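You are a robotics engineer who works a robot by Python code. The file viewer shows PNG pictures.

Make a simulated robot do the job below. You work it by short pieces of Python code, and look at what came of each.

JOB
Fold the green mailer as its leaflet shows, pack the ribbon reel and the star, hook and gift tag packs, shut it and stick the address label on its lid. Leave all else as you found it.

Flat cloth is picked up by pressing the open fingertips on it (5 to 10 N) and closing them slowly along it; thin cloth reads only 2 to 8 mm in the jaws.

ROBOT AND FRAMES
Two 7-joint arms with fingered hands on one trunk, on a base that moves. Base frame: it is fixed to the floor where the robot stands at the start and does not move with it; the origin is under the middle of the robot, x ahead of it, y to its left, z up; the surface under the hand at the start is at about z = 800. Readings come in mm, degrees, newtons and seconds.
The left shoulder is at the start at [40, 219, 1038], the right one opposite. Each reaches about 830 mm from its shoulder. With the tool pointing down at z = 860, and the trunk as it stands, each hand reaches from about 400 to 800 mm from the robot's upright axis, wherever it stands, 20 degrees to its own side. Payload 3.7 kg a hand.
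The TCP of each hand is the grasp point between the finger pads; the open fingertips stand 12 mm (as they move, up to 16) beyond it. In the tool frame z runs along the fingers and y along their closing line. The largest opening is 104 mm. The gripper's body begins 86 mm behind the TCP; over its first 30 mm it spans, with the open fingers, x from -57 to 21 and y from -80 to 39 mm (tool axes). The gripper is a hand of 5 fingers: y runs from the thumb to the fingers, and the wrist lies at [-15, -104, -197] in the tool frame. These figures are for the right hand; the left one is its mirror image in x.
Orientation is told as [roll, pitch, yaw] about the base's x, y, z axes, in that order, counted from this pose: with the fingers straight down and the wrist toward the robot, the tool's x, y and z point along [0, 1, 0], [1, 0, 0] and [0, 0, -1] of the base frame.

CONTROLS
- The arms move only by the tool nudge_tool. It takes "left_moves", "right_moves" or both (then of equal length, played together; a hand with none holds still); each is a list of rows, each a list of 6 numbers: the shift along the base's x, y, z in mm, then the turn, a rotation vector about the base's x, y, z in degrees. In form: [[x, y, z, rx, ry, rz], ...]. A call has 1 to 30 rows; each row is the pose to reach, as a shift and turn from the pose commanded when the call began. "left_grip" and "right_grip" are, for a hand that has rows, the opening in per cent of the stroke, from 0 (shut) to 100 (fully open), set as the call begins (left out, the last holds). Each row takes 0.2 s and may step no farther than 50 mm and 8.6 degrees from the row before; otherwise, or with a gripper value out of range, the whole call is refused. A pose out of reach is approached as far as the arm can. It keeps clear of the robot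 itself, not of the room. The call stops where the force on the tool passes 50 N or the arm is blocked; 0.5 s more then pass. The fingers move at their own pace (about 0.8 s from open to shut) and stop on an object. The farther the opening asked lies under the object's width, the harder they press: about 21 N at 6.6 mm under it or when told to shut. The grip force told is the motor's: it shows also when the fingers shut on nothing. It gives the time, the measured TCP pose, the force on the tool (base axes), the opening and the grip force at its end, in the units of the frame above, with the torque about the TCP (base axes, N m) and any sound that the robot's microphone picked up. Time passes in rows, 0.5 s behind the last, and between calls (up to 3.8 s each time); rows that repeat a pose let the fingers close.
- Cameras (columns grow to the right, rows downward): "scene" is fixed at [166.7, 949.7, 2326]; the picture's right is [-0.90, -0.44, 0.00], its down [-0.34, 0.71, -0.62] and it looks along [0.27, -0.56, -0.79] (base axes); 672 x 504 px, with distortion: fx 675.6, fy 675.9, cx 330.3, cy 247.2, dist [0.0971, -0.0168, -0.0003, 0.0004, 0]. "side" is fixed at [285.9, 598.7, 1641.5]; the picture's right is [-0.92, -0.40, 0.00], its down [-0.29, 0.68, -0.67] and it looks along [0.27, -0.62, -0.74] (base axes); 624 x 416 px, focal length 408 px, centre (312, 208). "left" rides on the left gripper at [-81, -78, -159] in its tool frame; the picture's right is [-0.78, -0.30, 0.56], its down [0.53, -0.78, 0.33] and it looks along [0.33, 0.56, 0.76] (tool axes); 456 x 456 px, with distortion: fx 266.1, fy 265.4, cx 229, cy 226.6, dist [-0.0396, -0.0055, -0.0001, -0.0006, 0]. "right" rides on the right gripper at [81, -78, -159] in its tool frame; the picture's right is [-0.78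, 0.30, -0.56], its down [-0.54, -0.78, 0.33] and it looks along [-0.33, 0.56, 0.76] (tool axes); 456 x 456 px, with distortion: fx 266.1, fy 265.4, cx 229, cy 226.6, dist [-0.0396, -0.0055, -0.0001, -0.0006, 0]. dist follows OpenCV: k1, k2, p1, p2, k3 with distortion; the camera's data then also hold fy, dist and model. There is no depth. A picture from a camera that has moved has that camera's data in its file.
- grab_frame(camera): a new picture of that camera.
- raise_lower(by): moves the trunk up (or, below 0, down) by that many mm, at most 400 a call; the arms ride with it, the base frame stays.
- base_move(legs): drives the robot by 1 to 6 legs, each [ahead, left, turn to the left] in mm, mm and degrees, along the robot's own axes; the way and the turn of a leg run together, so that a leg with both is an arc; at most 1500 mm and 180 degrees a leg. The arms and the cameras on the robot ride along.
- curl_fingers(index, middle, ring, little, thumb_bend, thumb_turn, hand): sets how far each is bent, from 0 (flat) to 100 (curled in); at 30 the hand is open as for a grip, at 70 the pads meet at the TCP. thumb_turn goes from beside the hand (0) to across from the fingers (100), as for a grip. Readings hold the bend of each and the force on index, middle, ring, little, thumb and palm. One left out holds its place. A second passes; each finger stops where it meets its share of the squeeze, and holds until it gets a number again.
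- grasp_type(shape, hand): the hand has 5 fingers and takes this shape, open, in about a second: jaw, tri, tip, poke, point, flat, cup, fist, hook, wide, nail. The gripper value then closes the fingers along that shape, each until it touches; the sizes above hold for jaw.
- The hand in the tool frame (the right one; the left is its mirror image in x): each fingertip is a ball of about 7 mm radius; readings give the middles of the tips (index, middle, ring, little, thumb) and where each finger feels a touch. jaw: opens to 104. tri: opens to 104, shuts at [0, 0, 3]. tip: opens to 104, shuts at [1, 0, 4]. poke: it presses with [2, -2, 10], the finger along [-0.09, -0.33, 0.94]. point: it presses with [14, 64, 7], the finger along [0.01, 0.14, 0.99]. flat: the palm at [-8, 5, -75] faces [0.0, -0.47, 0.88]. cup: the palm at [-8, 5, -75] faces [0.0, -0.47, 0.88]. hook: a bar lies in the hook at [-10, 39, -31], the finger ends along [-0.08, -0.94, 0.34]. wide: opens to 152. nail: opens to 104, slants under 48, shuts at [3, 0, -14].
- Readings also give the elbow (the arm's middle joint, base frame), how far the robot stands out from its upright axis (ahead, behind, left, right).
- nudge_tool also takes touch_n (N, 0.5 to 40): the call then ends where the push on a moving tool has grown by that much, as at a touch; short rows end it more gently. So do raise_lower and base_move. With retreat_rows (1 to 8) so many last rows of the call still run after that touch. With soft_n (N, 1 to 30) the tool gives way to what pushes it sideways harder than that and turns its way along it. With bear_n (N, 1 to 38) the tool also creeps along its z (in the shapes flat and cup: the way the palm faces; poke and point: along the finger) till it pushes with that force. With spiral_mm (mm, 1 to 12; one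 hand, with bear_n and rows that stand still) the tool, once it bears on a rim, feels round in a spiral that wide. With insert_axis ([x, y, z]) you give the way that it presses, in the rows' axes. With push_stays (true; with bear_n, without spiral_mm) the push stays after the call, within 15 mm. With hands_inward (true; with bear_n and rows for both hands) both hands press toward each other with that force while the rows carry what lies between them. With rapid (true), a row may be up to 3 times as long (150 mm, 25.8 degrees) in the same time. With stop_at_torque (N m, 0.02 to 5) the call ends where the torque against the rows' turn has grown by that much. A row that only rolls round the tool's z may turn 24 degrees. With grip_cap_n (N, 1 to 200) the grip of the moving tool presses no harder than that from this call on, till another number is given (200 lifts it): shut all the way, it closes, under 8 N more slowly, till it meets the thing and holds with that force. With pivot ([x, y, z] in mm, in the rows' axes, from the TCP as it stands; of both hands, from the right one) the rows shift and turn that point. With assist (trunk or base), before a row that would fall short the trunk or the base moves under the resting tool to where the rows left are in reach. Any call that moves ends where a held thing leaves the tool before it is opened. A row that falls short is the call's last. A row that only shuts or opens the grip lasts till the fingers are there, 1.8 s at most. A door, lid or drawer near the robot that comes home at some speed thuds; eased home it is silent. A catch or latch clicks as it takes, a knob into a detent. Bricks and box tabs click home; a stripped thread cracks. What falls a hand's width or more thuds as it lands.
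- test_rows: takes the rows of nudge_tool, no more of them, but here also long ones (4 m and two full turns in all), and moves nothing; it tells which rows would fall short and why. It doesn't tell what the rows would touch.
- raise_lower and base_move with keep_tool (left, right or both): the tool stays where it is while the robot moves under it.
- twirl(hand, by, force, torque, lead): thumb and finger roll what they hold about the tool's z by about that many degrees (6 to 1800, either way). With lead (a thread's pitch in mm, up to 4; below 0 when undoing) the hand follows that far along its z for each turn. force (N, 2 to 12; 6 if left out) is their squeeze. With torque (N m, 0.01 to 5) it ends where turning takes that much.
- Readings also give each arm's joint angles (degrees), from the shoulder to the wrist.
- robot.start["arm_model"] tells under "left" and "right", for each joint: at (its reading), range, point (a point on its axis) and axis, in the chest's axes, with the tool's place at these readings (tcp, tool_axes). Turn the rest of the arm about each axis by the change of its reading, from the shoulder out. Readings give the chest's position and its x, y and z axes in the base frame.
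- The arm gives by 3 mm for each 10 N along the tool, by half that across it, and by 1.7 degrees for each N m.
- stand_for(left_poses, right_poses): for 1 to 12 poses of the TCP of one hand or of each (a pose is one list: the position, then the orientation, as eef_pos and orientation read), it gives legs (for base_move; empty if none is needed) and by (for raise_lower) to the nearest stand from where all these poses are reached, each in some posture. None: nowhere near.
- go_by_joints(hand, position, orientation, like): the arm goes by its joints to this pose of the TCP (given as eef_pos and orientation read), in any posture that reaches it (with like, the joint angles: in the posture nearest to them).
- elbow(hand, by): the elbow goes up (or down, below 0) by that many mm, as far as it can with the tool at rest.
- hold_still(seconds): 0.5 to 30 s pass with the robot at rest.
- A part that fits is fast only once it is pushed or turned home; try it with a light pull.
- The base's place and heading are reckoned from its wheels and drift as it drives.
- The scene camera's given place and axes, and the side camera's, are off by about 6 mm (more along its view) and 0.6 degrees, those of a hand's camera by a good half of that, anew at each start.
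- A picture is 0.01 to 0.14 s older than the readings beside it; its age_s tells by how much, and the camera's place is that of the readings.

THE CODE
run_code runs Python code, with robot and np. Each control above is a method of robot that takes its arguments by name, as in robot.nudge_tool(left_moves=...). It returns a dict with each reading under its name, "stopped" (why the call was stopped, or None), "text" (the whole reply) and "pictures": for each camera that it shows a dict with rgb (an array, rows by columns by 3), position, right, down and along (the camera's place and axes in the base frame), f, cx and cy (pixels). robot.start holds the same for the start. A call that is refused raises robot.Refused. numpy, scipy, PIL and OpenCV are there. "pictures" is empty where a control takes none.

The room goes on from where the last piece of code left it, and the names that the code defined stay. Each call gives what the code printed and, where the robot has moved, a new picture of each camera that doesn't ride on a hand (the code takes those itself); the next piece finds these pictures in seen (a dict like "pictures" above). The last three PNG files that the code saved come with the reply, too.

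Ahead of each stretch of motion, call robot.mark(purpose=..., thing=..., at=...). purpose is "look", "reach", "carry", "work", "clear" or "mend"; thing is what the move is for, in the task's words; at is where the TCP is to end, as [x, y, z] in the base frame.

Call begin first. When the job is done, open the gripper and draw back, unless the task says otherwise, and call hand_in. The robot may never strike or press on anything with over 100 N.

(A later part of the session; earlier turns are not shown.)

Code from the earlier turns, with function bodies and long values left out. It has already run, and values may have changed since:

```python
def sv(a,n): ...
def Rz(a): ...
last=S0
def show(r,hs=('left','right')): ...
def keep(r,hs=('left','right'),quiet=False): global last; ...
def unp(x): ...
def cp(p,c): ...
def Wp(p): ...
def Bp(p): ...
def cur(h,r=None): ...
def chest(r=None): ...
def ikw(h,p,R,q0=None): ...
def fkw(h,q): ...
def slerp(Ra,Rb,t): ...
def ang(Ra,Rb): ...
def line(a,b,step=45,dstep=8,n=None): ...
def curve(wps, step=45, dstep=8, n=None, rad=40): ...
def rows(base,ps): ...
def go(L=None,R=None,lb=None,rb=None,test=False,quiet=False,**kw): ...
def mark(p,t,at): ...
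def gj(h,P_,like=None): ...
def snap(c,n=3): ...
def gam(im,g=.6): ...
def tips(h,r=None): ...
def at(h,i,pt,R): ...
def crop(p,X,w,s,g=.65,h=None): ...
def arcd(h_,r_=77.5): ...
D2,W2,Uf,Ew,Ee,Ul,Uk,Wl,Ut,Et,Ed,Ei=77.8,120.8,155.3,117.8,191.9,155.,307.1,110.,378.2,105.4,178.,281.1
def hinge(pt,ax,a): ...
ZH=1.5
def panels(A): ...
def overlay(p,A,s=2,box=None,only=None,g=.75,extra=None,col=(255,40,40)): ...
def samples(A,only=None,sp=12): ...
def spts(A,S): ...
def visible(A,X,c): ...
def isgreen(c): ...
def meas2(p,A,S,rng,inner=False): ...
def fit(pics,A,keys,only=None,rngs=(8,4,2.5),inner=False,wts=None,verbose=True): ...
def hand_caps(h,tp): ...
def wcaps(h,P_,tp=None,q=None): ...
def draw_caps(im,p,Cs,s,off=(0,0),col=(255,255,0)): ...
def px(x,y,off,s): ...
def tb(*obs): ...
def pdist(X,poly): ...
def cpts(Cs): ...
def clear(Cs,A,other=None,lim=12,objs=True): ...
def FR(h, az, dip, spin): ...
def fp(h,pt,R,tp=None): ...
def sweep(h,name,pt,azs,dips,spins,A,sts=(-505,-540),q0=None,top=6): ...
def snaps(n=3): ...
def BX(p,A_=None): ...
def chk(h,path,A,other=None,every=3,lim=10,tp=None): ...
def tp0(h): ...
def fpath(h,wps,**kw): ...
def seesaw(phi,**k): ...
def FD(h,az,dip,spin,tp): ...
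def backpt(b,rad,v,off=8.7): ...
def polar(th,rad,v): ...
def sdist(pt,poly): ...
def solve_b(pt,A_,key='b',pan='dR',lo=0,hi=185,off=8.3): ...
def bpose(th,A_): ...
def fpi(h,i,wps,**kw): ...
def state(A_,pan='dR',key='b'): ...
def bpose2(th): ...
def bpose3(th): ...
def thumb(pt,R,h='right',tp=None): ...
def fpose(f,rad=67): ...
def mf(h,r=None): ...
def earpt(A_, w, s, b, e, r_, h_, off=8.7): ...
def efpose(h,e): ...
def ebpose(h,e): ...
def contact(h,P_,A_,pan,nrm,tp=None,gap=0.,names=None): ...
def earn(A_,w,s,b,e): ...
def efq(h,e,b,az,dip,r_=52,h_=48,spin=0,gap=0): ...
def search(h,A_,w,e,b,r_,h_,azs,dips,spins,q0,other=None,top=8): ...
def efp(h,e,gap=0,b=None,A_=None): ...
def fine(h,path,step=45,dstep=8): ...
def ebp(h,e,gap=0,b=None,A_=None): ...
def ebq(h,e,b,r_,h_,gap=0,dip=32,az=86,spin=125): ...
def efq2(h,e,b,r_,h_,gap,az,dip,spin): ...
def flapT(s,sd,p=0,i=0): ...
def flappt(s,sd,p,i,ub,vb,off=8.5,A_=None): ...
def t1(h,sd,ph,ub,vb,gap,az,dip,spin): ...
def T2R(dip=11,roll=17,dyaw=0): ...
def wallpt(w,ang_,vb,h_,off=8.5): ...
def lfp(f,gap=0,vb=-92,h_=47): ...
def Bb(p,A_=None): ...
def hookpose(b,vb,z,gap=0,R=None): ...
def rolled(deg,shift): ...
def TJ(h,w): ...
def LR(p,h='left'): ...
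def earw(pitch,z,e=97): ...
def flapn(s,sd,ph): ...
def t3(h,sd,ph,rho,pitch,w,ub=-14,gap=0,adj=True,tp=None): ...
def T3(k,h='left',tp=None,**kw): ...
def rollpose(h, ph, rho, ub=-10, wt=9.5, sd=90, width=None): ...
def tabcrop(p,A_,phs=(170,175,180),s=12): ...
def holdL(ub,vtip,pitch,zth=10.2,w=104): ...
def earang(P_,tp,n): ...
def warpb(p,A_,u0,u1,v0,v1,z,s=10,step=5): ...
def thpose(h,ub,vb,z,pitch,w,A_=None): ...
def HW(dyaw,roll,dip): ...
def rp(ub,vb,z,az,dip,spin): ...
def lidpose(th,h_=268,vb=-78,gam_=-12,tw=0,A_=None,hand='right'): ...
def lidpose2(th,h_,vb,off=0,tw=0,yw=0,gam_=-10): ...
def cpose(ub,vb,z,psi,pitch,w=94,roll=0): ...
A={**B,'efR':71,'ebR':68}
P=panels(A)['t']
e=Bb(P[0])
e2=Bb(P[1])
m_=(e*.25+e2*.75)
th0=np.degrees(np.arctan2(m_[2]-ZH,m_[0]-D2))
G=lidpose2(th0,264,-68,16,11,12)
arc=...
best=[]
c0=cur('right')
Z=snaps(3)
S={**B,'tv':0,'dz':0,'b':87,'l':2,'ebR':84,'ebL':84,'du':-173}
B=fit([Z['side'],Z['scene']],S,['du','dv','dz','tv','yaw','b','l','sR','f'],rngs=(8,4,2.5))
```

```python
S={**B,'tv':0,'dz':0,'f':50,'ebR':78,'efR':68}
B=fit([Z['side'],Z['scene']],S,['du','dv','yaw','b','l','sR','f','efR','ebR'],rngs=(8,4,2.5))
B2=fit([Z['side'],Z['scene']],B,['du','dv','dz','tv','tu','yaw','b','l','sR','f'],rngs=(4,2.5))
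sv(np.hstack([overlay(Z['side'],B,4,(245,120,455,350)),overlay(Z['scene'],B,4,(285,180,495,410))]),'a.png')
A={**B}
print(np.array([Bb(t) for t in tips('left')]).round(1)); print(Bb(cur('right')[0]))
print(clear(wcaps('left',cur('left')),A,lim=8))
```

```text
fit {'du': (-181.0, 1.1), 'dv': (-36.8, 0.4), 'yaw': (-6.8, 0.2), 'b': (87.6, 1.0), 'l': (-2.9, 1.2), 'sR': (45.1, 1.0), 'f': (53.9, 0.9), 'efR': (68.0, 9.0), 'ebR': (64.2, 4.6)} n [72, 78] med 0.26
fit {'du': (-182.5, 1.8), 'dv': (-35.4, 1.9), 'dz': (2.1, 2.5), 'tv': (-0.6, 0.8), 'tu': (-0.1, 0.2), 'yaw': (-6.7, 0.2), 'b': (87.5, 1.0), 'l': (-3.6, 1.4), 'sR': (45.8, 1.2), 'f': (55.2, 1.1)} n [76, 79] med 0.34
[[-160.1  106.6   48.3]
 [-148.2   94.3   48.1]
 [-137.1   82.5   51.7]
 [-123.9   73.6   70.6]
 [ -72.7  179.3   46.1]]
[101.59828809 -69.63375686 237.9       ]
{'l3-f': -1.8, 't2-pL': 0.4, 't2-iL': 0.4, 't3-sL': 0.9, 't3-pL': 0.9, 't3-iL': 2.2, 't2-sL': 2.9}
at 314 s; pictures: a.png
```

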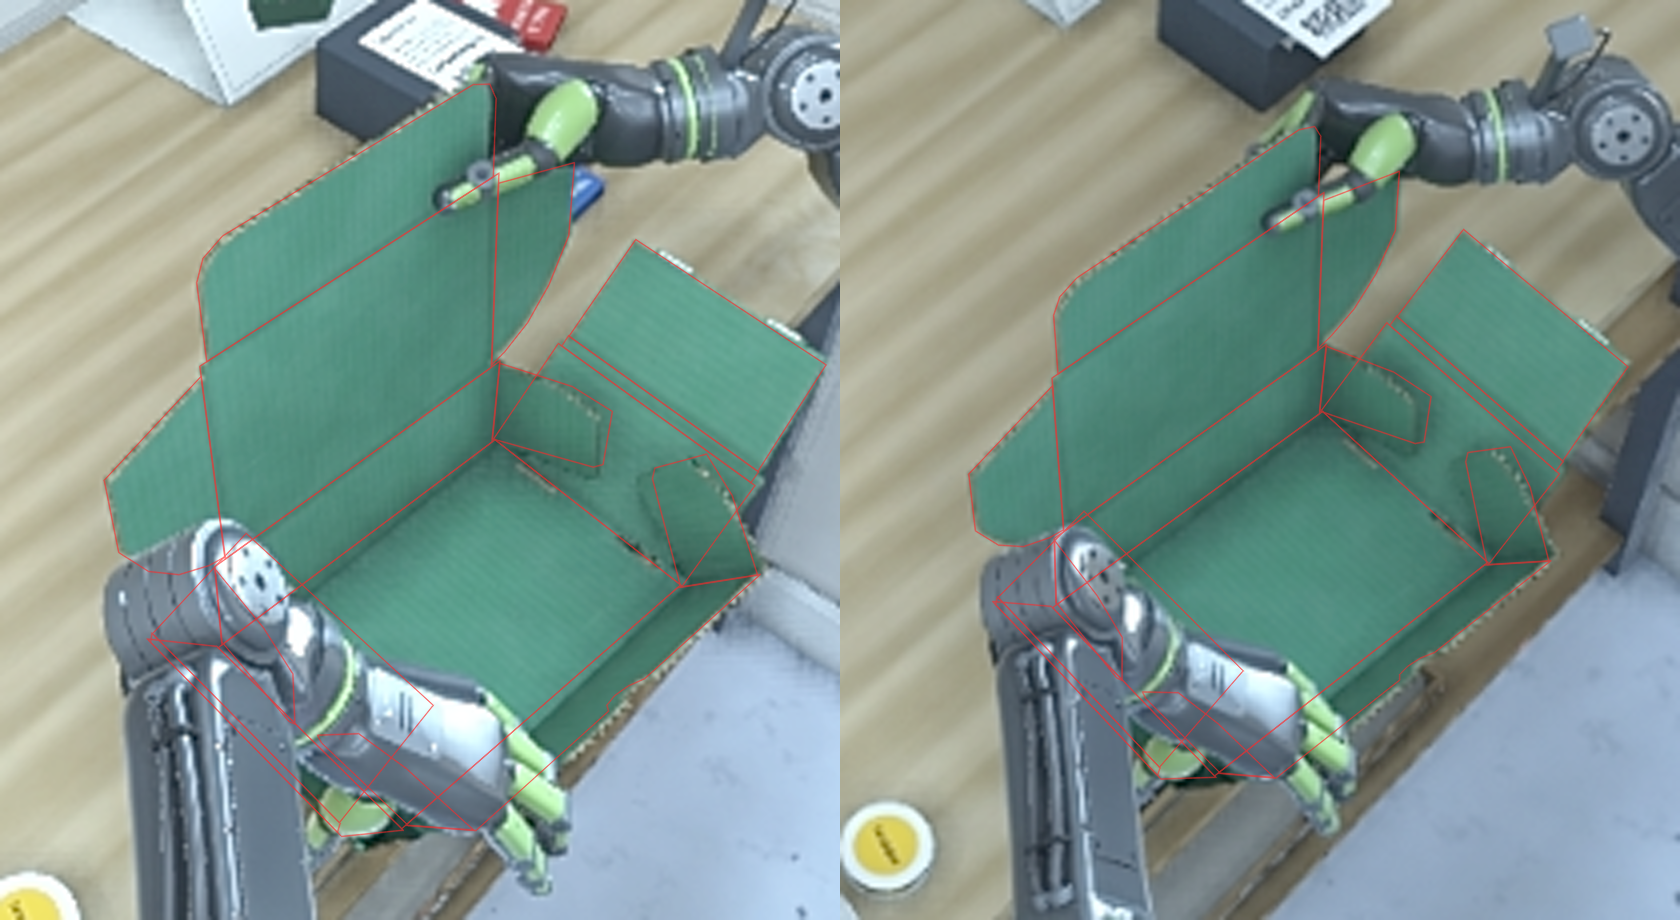

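```python
cl=cur('left');cr=cur('right')
ub=Rz(A['yaw'])@np.array([1.,0,0])
tpl=TJ('left',94)
e1=cpose(-72,183,58,-141,2); e2=cpose(-72,184,48,-145,0); e3=cpose(-72,184,34,-145,-1)
print(np.array([Bb(e3[0]+e3[1]@t) for t in tpl]).round())
print(clear(wcaps('left',e3,tpl),{**A,'f':62},lim=8))
Lp=[e1,e1,e2,e3]
Rp=[(cr[0]-ub*17*t-[0,0,3.2*t],cr[1]) for t in (.25,.5,.75,1)]
mark('mend','green mailer: front wall',e3[0])
r=go(L=Lp+[e3],R=Rp+[Rp[-1]])
print(mf('right'),last.get('left_touch'))
Z=snaps(3)
S={**A,'f':63,'b':87,'l':3,'ebR':85}
B=fit([Z['side'],Z['scene']],S,['du','dv','yaw','b','l','sR','f','efR'],rngs=(8,4,2.5))
sv(np.hstack([overlay(Z['side'],B,4,(245,120,455,350)),overlay(Z['scene'],B,4,(285,180,495,410))]),'a.png')
```

```text
[[-165.  126.   31.]
 [-155.  113.   30.]
 [-146.   98.   34.]
 [-136.   87.   53.]
 [ -72.  184.   34.]]
{'t2-sL': 1.5, 't2-pL': 1.8, 't2-iL': 2.9, 't3-sL': 4.1, 't3-pL': 4.1}
t 315.9 stopped: None
 l: p [-276.6  128.1   33.8] ypr [-1.519e+02 -1.200e+00 -1.000e-01] F [-1.1  0.1  0.7] T [-0.   -0.05 -0.01] jaw w 94.5 ff [0.0, 0.0, 0.0, 0.1, 0.0, 0.1] q [71, 40, -71, 87, 111, -105, -101]
 r: p [-105.5 -118.   237.6] ypr [-2.7  2.4 80.1] F [1.3 1.3 9.8] T [ 0.03 -0.06 -0.03] jaw w 0.0 ff [13.0, 5.8, 3.1, 0.0, 21.3, 0.0] q [41, 19, -13, 98, 69, -55, 55]
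  | left joints allow a turn about the tool's z of: [90.0, -240.0]
  | right joints allow a turn about the tool's z of: [140.0, -110.0]
Traceback (most recent call last):
  File "code181", line 12, in <module>
    print(mf('right'),last.get('left_touch'))
          ~~^^^^^^^^^
  File "code66", line 5, in mf
    def mf(h,r=None): return np.round(np.array((r or last)[h+'_mean force'])@RB(),2)
                                               ~~~~~~~~~~~^^^^^^^^^^^^^^^^^
KeyError: 'right_mean force'
at 316 s; pictures: scene, side
```

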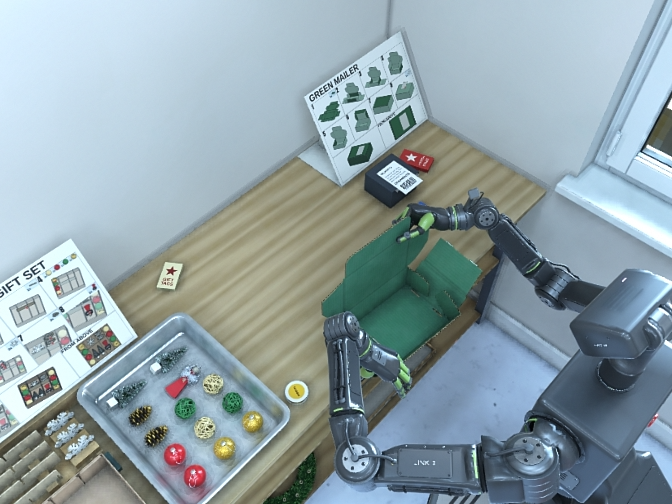

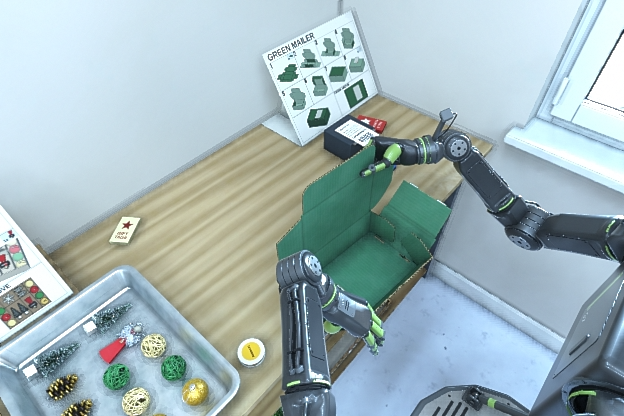

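```python
Z=snaps(3)
S={**A,'f':63,'b':87,'l':3,'ebR':85}
B=fit([Z['side'],Z['scene']],S,['du','dv','yaw','b','l','sR','f','efR'],rngs=(8,4,2.5))
sv(np.hstack([overlay(Z['side'],B,4,(245,120,455,350)),overlay(Z['scene'],B,4,(285,180,495,410))]),'a.png')
sv(np.hstack([overlay(Z['left'],B,2),overlay(Z['right'],B,2)]),'c.png')
A={**B}
print(Bb(cur('right')[0]))
def cgap(P_,pans,A_,pre,tp):
    X,r_,nm=cpts([c for c in wcaps('left',P_,tp) if c[0][0] in pre and c[0][0:2]!='t1'])
    Pn=panels(A_); return min((pdist(X,Pn[k])-r_-1.5).min() for k in pans)
def corner(f_,s_,ubt,z,pitch=0):
    A_={**A,'f':f_,'sL':s_}; vb=200
    while vb>110 and cgap(cpose(ubt,vb,z,-130,pitch),['sL','pL'],A_,'t',tpl)>0: vb-=1
    psi=-160
    while psi<-100 and cgap(cpose(ubt,vb,z,psi,pitch),['f'],A_,'rl',tpl)>0: psi+=.5
    P_=cpose(ubt,vb,z,psi,pitch); print(f_,s_,vb,psi,Bb(P_[0]+P_[1]@tpl[3]).round(),clear(wcaps('left',P_,tpl),{**A_,'efL':88,'ebL':88},lim=4))
    return P_
CP=[corner(*a) for a in [(68,55,-70,34),(78,60,-66,34),(87,66,-63,34),(91,76,-62,35),(91,85,-62,36),(91,91,-62,37)]]
```

```text
fit {'du': (-192.6, 0.5), 'dv': (-37.8, 0.6), 'yaw': (-6.6, 0.2), 'b': (83.3, 0.8), 'l': (5.5, 1.1), 'sR': (49.0, 1.0), 'f': (72.8, 0.5), 'efR': (68.0, 9.0)} n [101, 71] med 0.55
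[ 95.76738944 -69.53584929 237.6       ]
68 55 179 -136.0 [-118.   73.   54.] {'l2-f': 0.2, 't2-sL': 0.3, 't2-pL': 0.3, 't2-iL': 1.4, 'l3-f': 2.3}
78 60 174 -131.5 [-105.   65.   54.] {'l2-f': -0.3, 't2-sL': -0.2, 't2-pL': -0.2, 't2-iL': 0.9, 'l3-f': 3.5}
87 66 168 -127.0 [-93.  56.  54.] {'t2-sL': -0.5, 't2-pL': -0.5, 'l2-f': -0.0, 't2-iL': 1.3, 'l3-f': 3.3, 'l1-iL': 3.5}
91 76 156 -124.5 [-88.  43.  55.] {'t2-sL': -1.1, 't2-pL': -1.1, 'l2-f': -0.4, 't2-iL': 2.2, 'l3-f': 2.3, 't1-pL': 3.6, 't1-iL': 3.6}
91 85 144 -124.5 [-88.  31.  56.] {'t2-sL': -1.5, 't2-pL': -1.5, 'l2-f': -0.1, 'l3-f': 2.3, 't2-iL': 2.9, 't1-pL': 3.7, 't1-iL': 3.7}
91 91 136 -124.5 [-88.  23.  57.] {'t2-sL': -1.4, 't2-pL': -1.4, 'l2-f': 0.2, 't2-efL': 0.5, 't2-f': 1.8, 'l3-f': 2.3, 't2-iL': 3.7}
at 316 s; pictures: a.png, c.png
```

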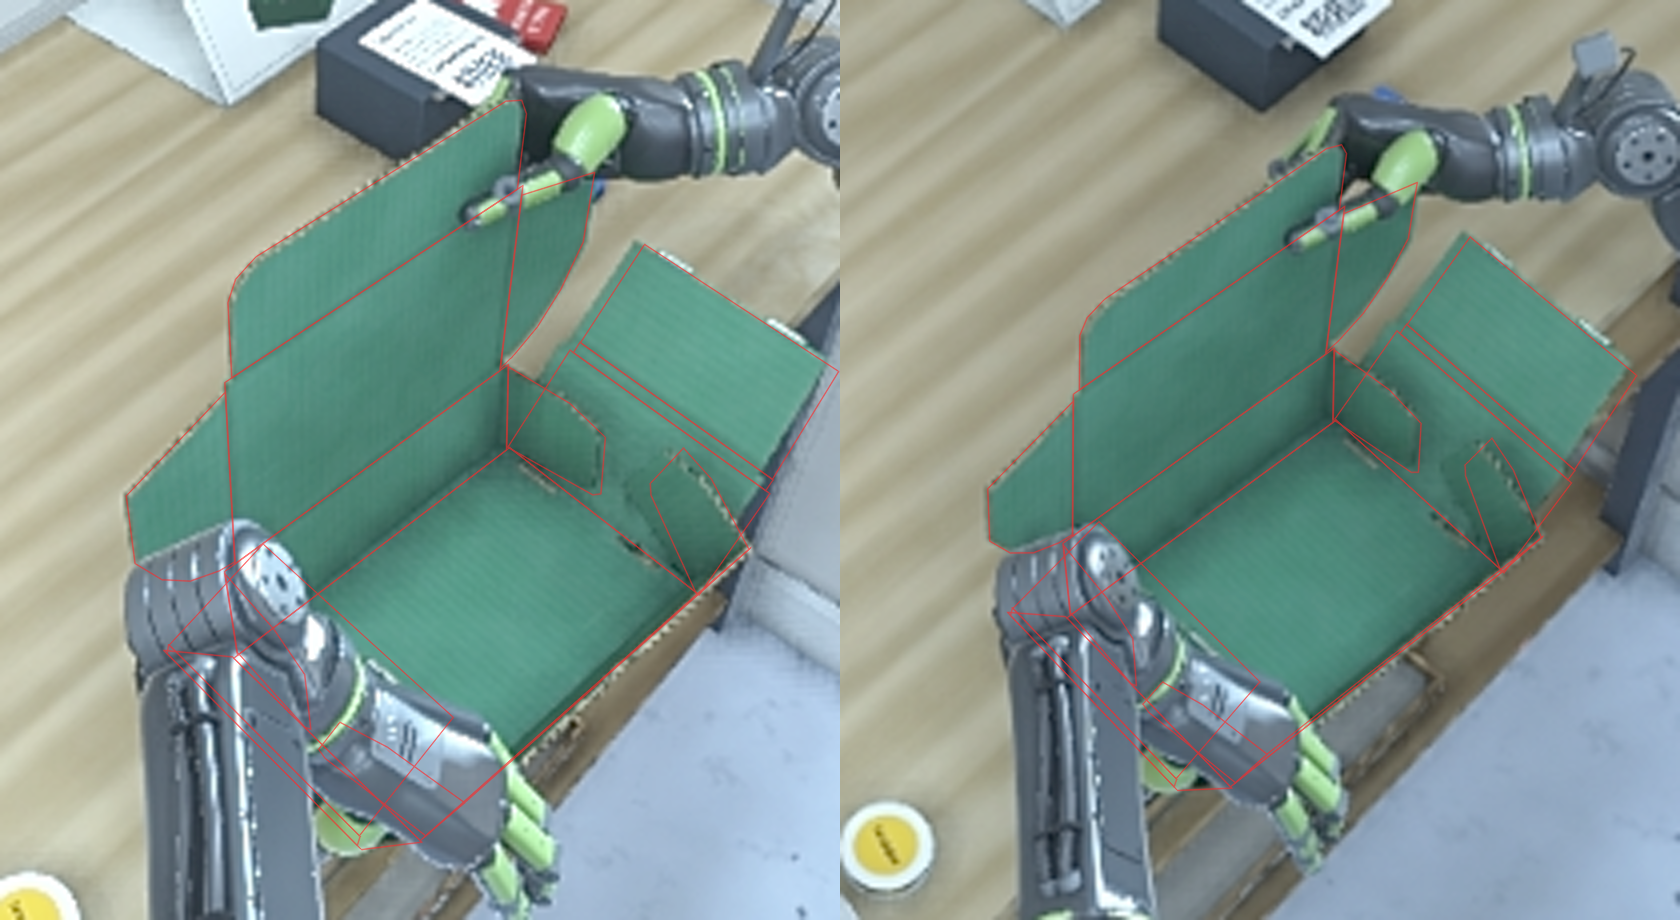

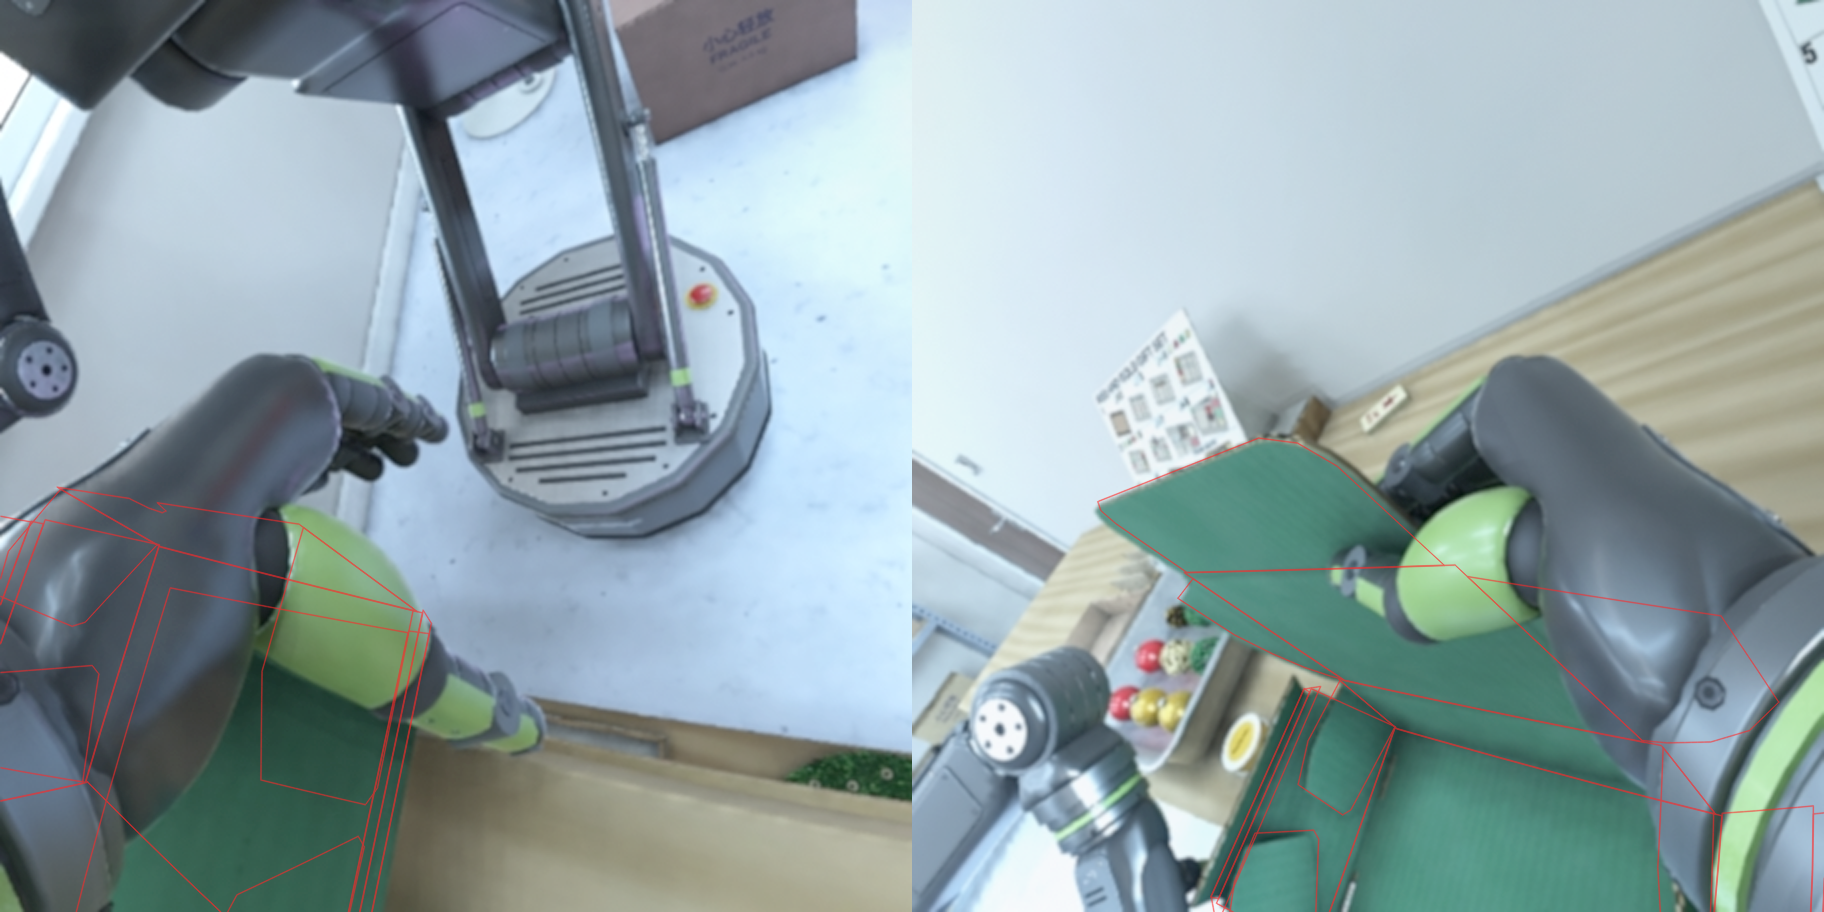

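```python
S={**A,'du':-181,'dv':-37,'yaw':-6.8,'f':63,'b':88,'l':2,'sR':45,'sL':44}
B=fit([Z['side'],Z['scene']],S,['du','dv','sR'],only=['sR','pR','iR'],rngs=(4,2.5))
B=fit([Z['side'],Z['scene']],B,['b','l','t','yaw'],only=['l','t','dL','dR'],rngs=(8,4,2.5))
B=fit([Z['side'],Z['scene']],B,['du','dv','yaw','b','l','sR','f'],rngs=(3,2.5))
sv(np.hstack([overlay(Z['side'],B,4,(245,120,455,350)),overlay(Z['scene'],B,4,(285,180,495,410))]),'a.png')
sv(np.hstack([overlay(Z['left'],B,2),overlay(Z['right'],B,2)]),'c.png')
```

```text
fit {'du': (-182.2, 1.0), 'dv': (-37.5, 0.9), 'sR': (45.8, 1.3)} n [20, 22] med 0.24
fit {'b': (90.9, 1.1), 'l': (-1.8, 1.8), 't': (0.9, 1.4), 'yaw': (-7.2, 0.2)} n [39, 44] med 0.37
fit {'du': (-183.6, 1.0), 'dv': (-38.2, 0.5), 'yaw': (-7.0, 0.2), 'b': (90.1, 1.0), 'l': (-1.2, 1.2), 'sR': (47.9, 0.9), 'f': (66.6, 0.8)} n [78, 75] med 0.39
at 316 s; pictures: a.png, c.png
```

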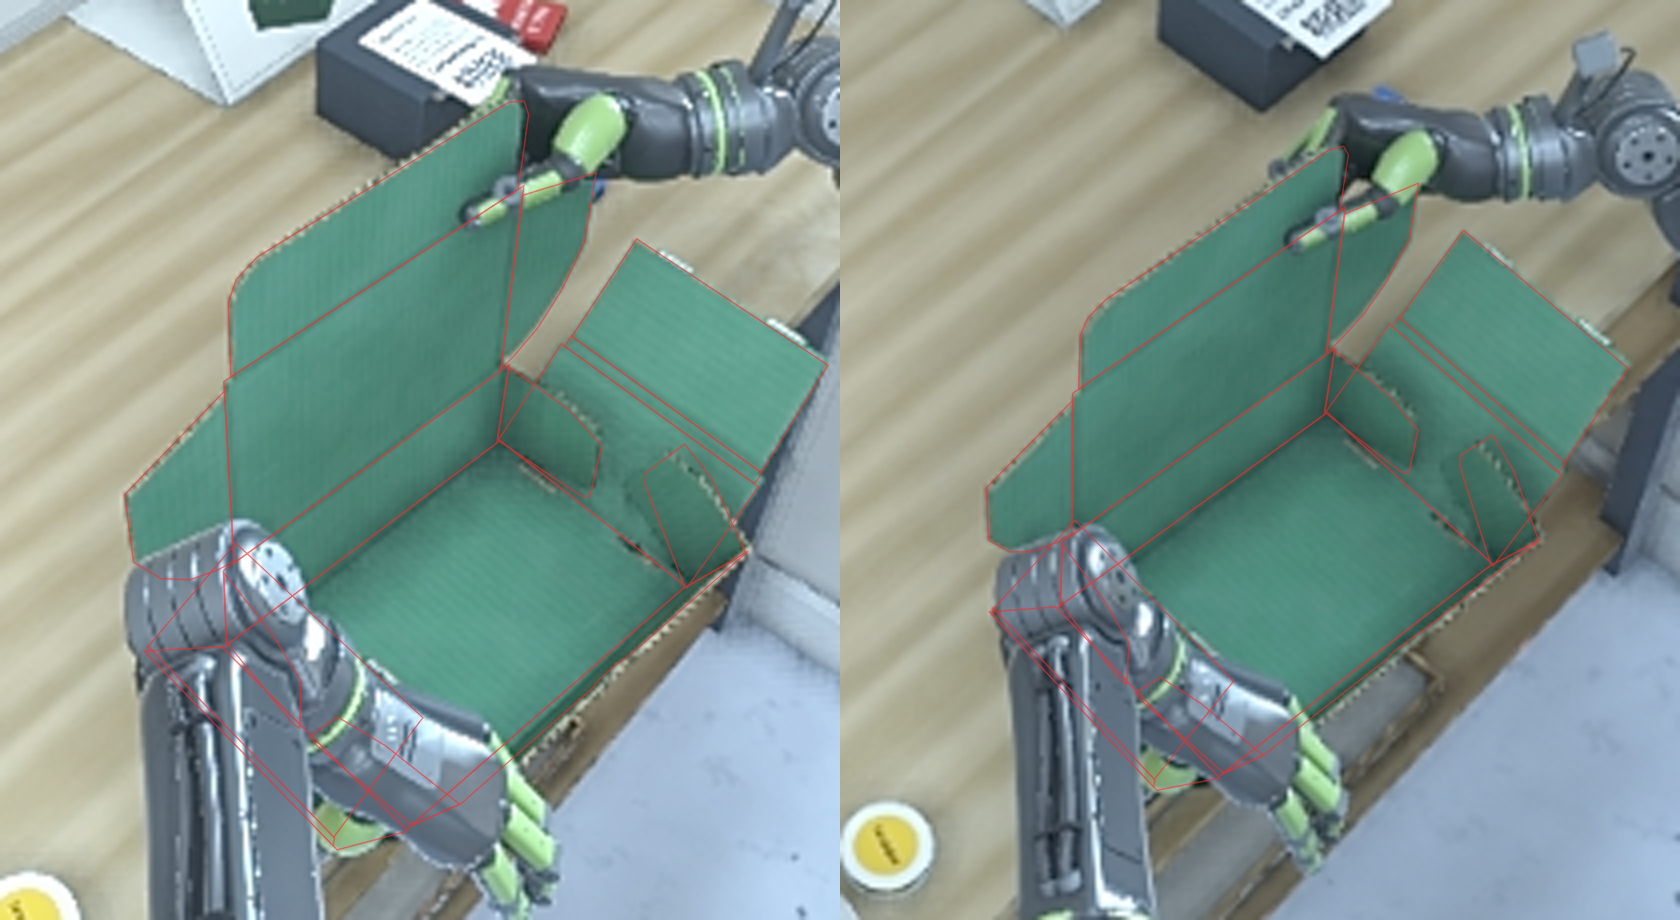

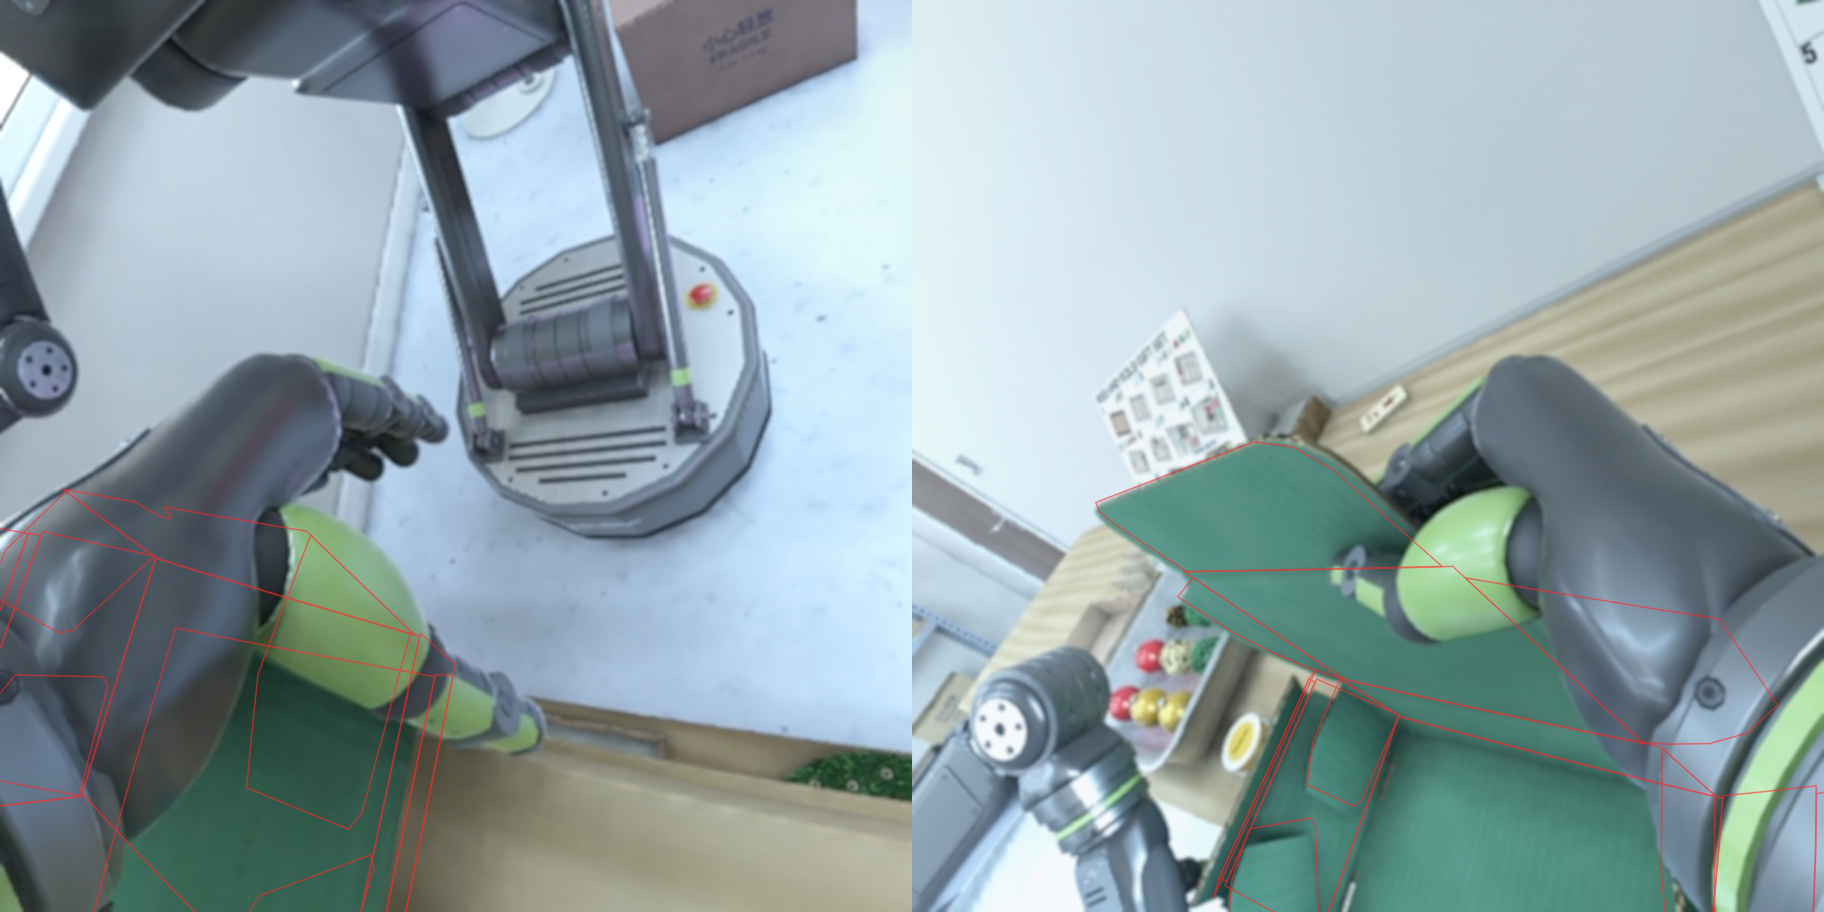

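```python
A={**B,'du':-183,'b':88,'l':0.5,'sL':47,'pL':46,'iL':46}
CP=[corner(*a) for a in [(66,52,-70,34),(75,57,-67,34),(84,62,-64,34),(91,70,-62,34),(92,78,-62,35),(92,86,-62,36),(92,92,-62,37)]]
path=fine('left',CP)
print(go(L=path,test=True))
mark('work','green mailer: front wall and left wall upright',path[-1][0])
r=go(L=path)
print(last.get('left_touch'))
Z=snaps(3)
S={**A,'f':88,'sL':88,'efL':90,'ebL':90,'efR':84}
B=fit([Z['side'],Z['scene']],S,['du','dv','yaw','b','l','sR','f'],rngs=(4,2.5))
sv(np.hstack([overlay(Z['side'],B,4,(245,120,455,350)),overlay(Z['scene'],B,4,(285,180,495,410))]),'a.png')
sv(np.hstack([overlay(Z['left'],B,2),overlay(Z['right'],B,2)]),'c.png')
```

```text
66 52 182 -137.0 [-119.   77.   54.] {'l2-f': -0.2, 't2-pL': 0.4, 't2-iL': 0.5, 't2-sL': 0.6, 'l3-f': 1.5, 't3-sL': 3.8, 't3-pL': 3.8}
75 57 177 -133.0 [-109.   69.   54.] {'palm-iL': -1.0, 'l2-f': -0.2, 't2-sL': -0.2, 't2-pL': -0.2, 't2-iL': 0.1, 'l3-f': 3.4}
84 62 172 -128.5 [-97.  61.  54.] {'palm-iL': -4.6, 'l1-iL': -1.6, 't2-sL': -0.7, 't2-pL': -0.7, 'l2-f': -0.2, 't2-iL': 0.3, 'l3-f': 3.5}
91 70 163 -124.5 [-88.  50.  54.] {'l1-iL': -3.6, 't2-sL': -1.4, 't2-pL': -1.4, 'l2-f': -0.4, 't2-iL': 0.4, 'palm-iL': 1.4, 'l3-f': 2.3}
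92 78 154 -124.0 [-87.  41.  55.] {'l1-iL': -1.3, 't2-sL': -0.7, 't2-pL': -0.7, 'l2-f': 0.0, 't2-iL': 2.0, 'l3-f': 2.4, 't1-pL': 2.8}
92 86 143 -124.0 [-87.  30.  56.] {'t2-sL': -1.2, 't2-pL': -1.2, 'l2-f': 0.2, 'l3-f': 2.4, 't2-iL': 2.5, 't1-pL': 3.1, 't1-iL': 3.2}
92 92 135 -123.5 [-86.  22.  57.] {'t2-sL': -1.2, 't2-pL': -1.2, 't2-efL': -0.5, 'l2-f': -0.4, 't2-f': 0.4, 'l3-f': 1.5, 't2-iL': 3.5}
every row is in reach
left fingertips at the last pose, as now bent (base frame): [[310.0, 146.0, 837.0], [319.0, 132.0, 836.0], [327.0, 118.0, 840.0], [337.0, 105.0, 858.0], [411.0, 201.0, 839.0]]
t 317.9 stopped: None
 l: p [-265.2   61.1   41.7] ypr [-130.6   -0.     0.4] F [-3.   2.   1.3] T [-0.1  -0.13 -0.1 ] jaw w 92.8 ff [0.1, 0.0, 0.0, 2.5, 1.1, 0.0] q [70, 37, -70, 88, 111, -91, -80]
 r: p [-106.6 -119.6  240.3] ypr [-2.7  2.4 80. ] F [ 0.8 -2.4 11.4] T [-0.03 -0.04  0.04] jaw w 0.0 ff [12.8, 6.0, 3.8, 0.8, 22.2, 0.2] q [41, 20, -13, 97, 69, -55, 55]
  | left joints allow a turn about the tool's z of: [110.0, -220.0]
[None, None, None, [49.3, 43.9, -37.4], [2.1, -42.7, -37.0]]
fit {'du': (-180.9, 0.7), 'dv': (-43.0, 0.5), 'yaw': (-5.5, 0.2), 'b': (89.8, 0.7), 'l': (0.7, 1.0), 'sR': (49.6, 0.7), 'f': (90.0, 9.3)} n [85, 84] med 0.58
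at 319 s; pictures: scene, side, a.png, c.png
```

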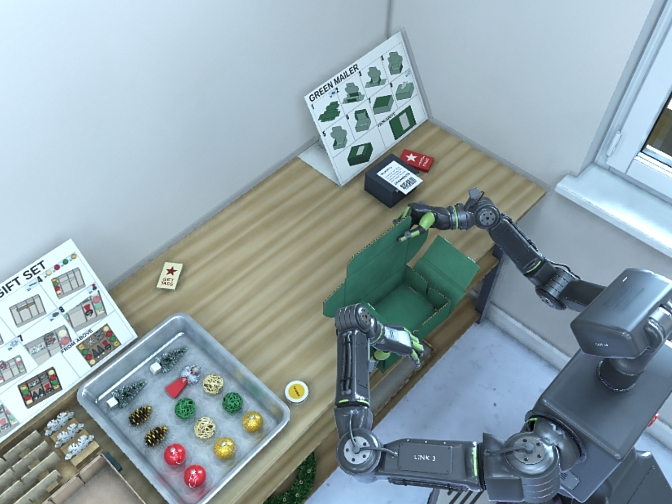

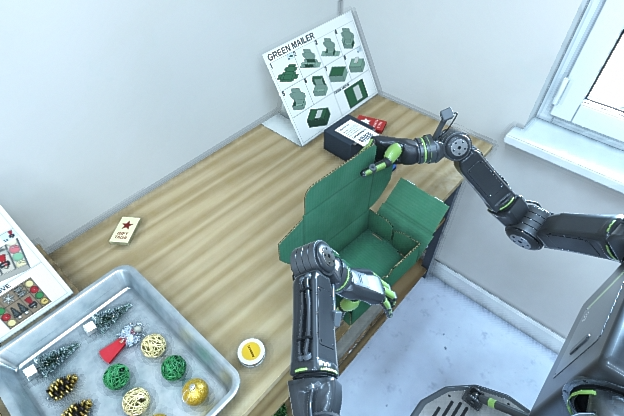

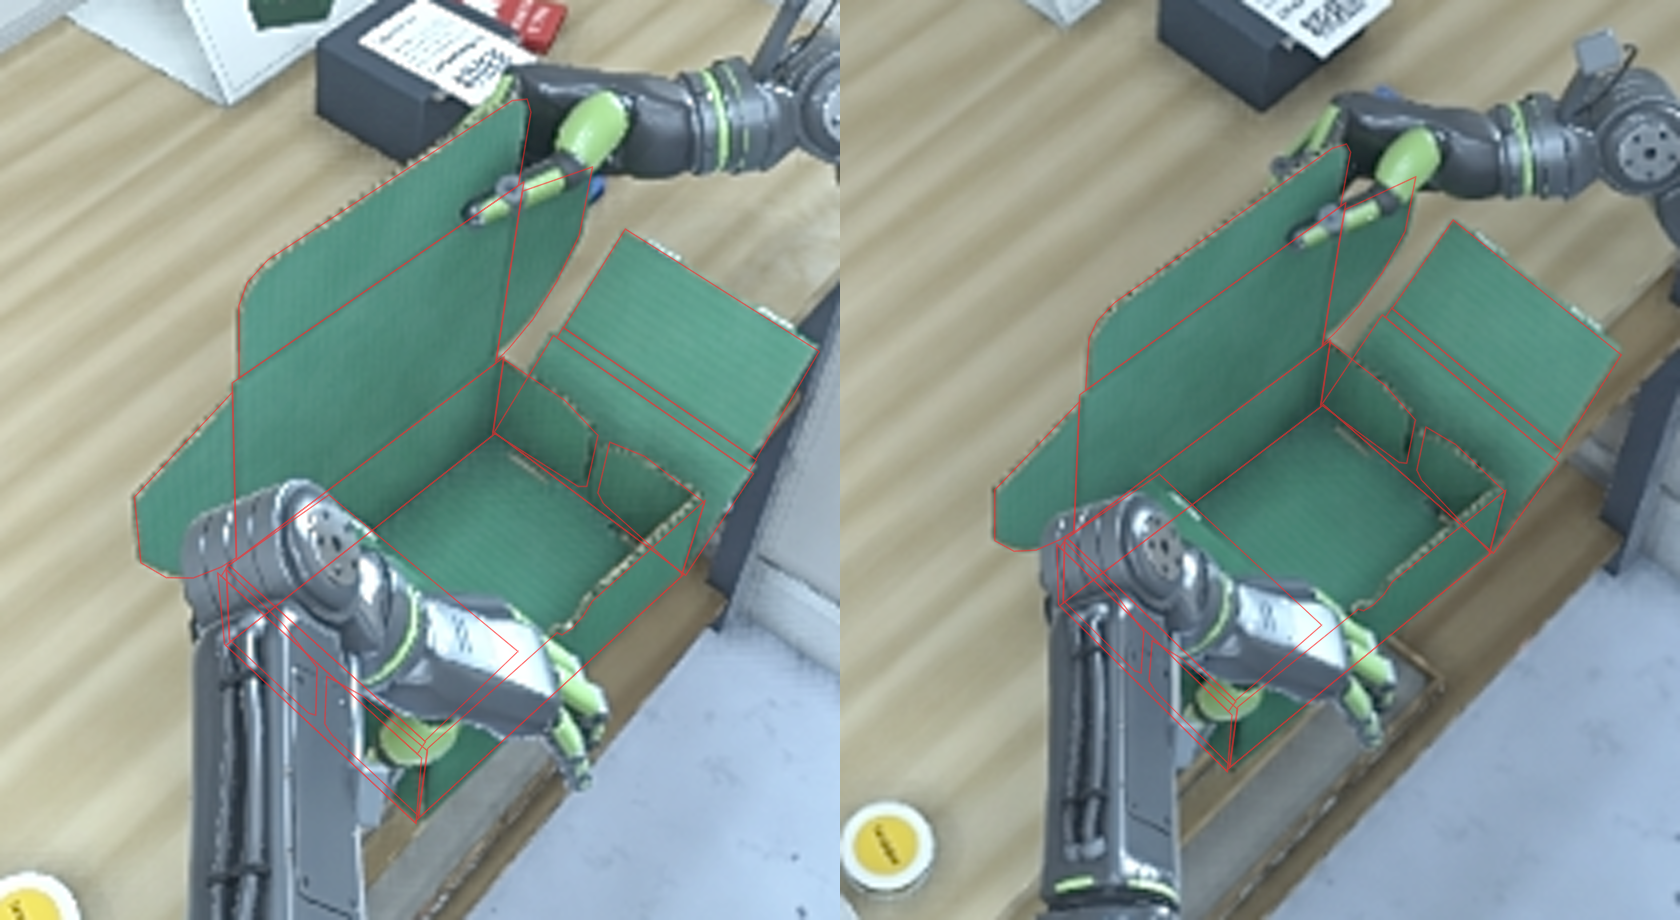

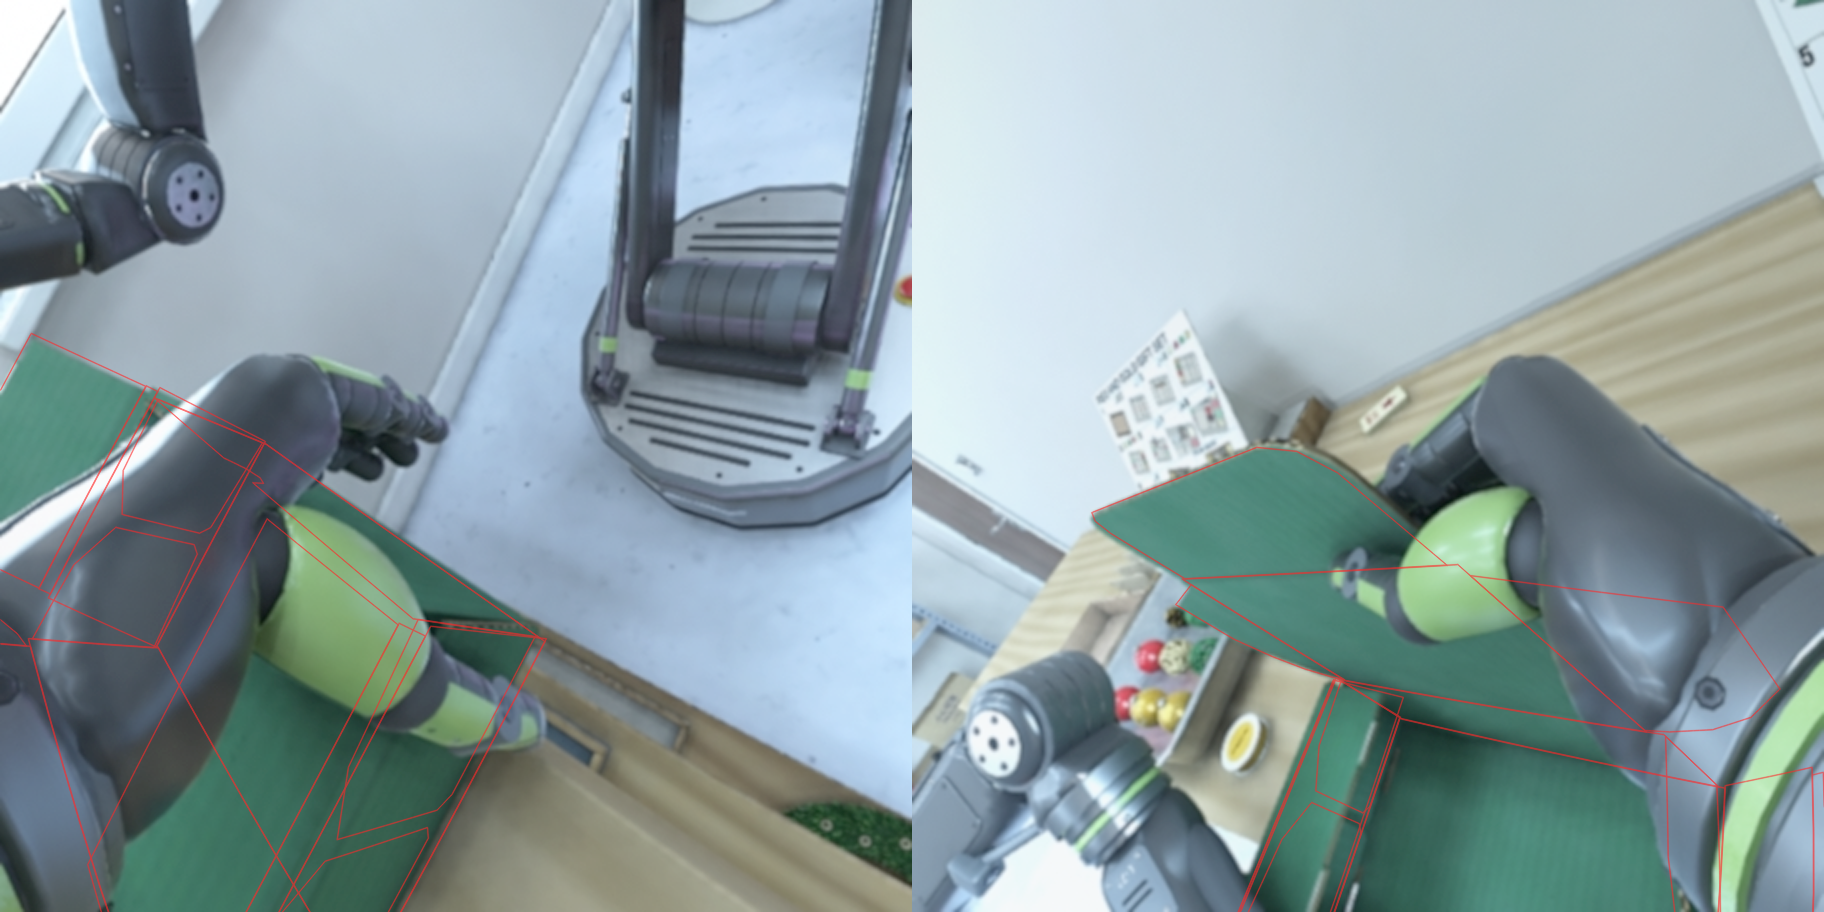

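```python
A={**B,'dv':-41.5,'b':89,'f':88,'sL':90,'pL':46,'iL':46}
def tpose(ubt,z,psi,pitch,w,s_=90,inter=1.0):
    tp=TJ('left',w); A_={**A,'sL':s_}; vb=150
    while cgap(cpose(ubt,vb,z,psi,pitch,w),['sL','pL'],A_,'t',tp)>-inter: vb-=.5
    return cpose(ubt,vb,z,psi,pitch,w),vb
print(Bb(tips('left')[4]),cgap(cur('left'),['sL','pL'],A,'t',np.array(last['left_fingertips'])))
H1=[tpose(*k)[0] for k in [(-62,48,-125,7,93),(-62,55,-125,14,93),(-61,60,-123,21,93)]]
K2=[(-56,61,-117,25,89),(-48,61,-110,27,85),(-40,60,-104,29,81),(-32,59,-98,30,77),(-25,58,-94,31,73),(-19,57,-91,31,69),(-15,56,-90,31,65),(-13,56,-90,30,62)]
H2=[tpose(*k)[0] for k in K2]
for P_,w_ in zip(H1+H2,[93]*3+[k[4] for k in K2]):
    tp=TJ('left',w_); print(Bb(P_[0]+P_[1]@tp[4]).round(),Bb(P_[0]+P_[1]@tp[1]).round(),clear(wcaps('left',P_,tp),A,wcaps('right',cur('right')),lim=5))
print(go(L=H1+H2,test=True))
```

```text
[-60.32060712 140.27245295  39.60563618] 1.098696647885756
[-62. 132.  48.] [-115.   37.   59.] {'l3-f': -2.2, 't2-sL': -0.8, 't2-pL': -0.8, 't3-sL': 1.6, 't2-efL': 2.2, 't3-pL': 3.0, 't2-iL': 4.1}
[-62. 128.  55.] [-113.   36.   79.] {'t2-sL': -0.7, 't3-sL': -0.7, 't2-pL': -0.7, 't3-pL': 1.1, 't3-efL': 2.3, 't2-efL': 2.7, 't2-iL': 4.9}
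[-61. 129.  60.] [-107.   37.   97.] {'t3-sL': -0.7, 't3-efL': 2.3, 't3-pL': 2.3, 't2-sL': 3.2, 't2-pL': 3.2}
[-56. 129.  61.] [-89.  39. 103.] {'t3-sL': -0.7, 't3-efL': 2.3, 't3-pL': 3.7}
[-48. 129.  61.] [-69.  40. 104.] {'t3-sL': -0.7, 't3-efL': 2.3, 't3-pL': 4.6}
[-40. 129.  60.] [-50.  43. 104.] {'t3-sL': -0.7, 't3-efL': 2.3}
[-32. 128.  59.] [-32.  47. 103.] {'t3-sL': -0.7, 't3-efL': 2.3}
[-25. 128.  58.] [-19.  51. 101.] {'t3-sL': -1.2, 't3-efL': 1.8}
[-19. 128.  57.] [-9. 55. 98.] {'t3-sL': -0.7, 't3-efL': 2.3}
[-15. 128.  56.] [-4. 58. 95.] {'t3-sL': -1.2, 't3-efL': 1.8}
[-13. 129.  56.] [-2. 61. 92.] {'t3-sL': -0.7, 't3-efL': 2.3, 'm3-iL': 2.4, 'i3-iL': 2.9}
every row is in reach
left fingertips at the last pose, as now bent (base frame): [[411.0, 97.0, 905.0], [426.0, 90.0, 904.0], [442.0, 85.0, 907.0], [462.0, 94.0, 915.0], [453.0, 184.0, 851.0]]
at 321 s; pictures: scene, side
```

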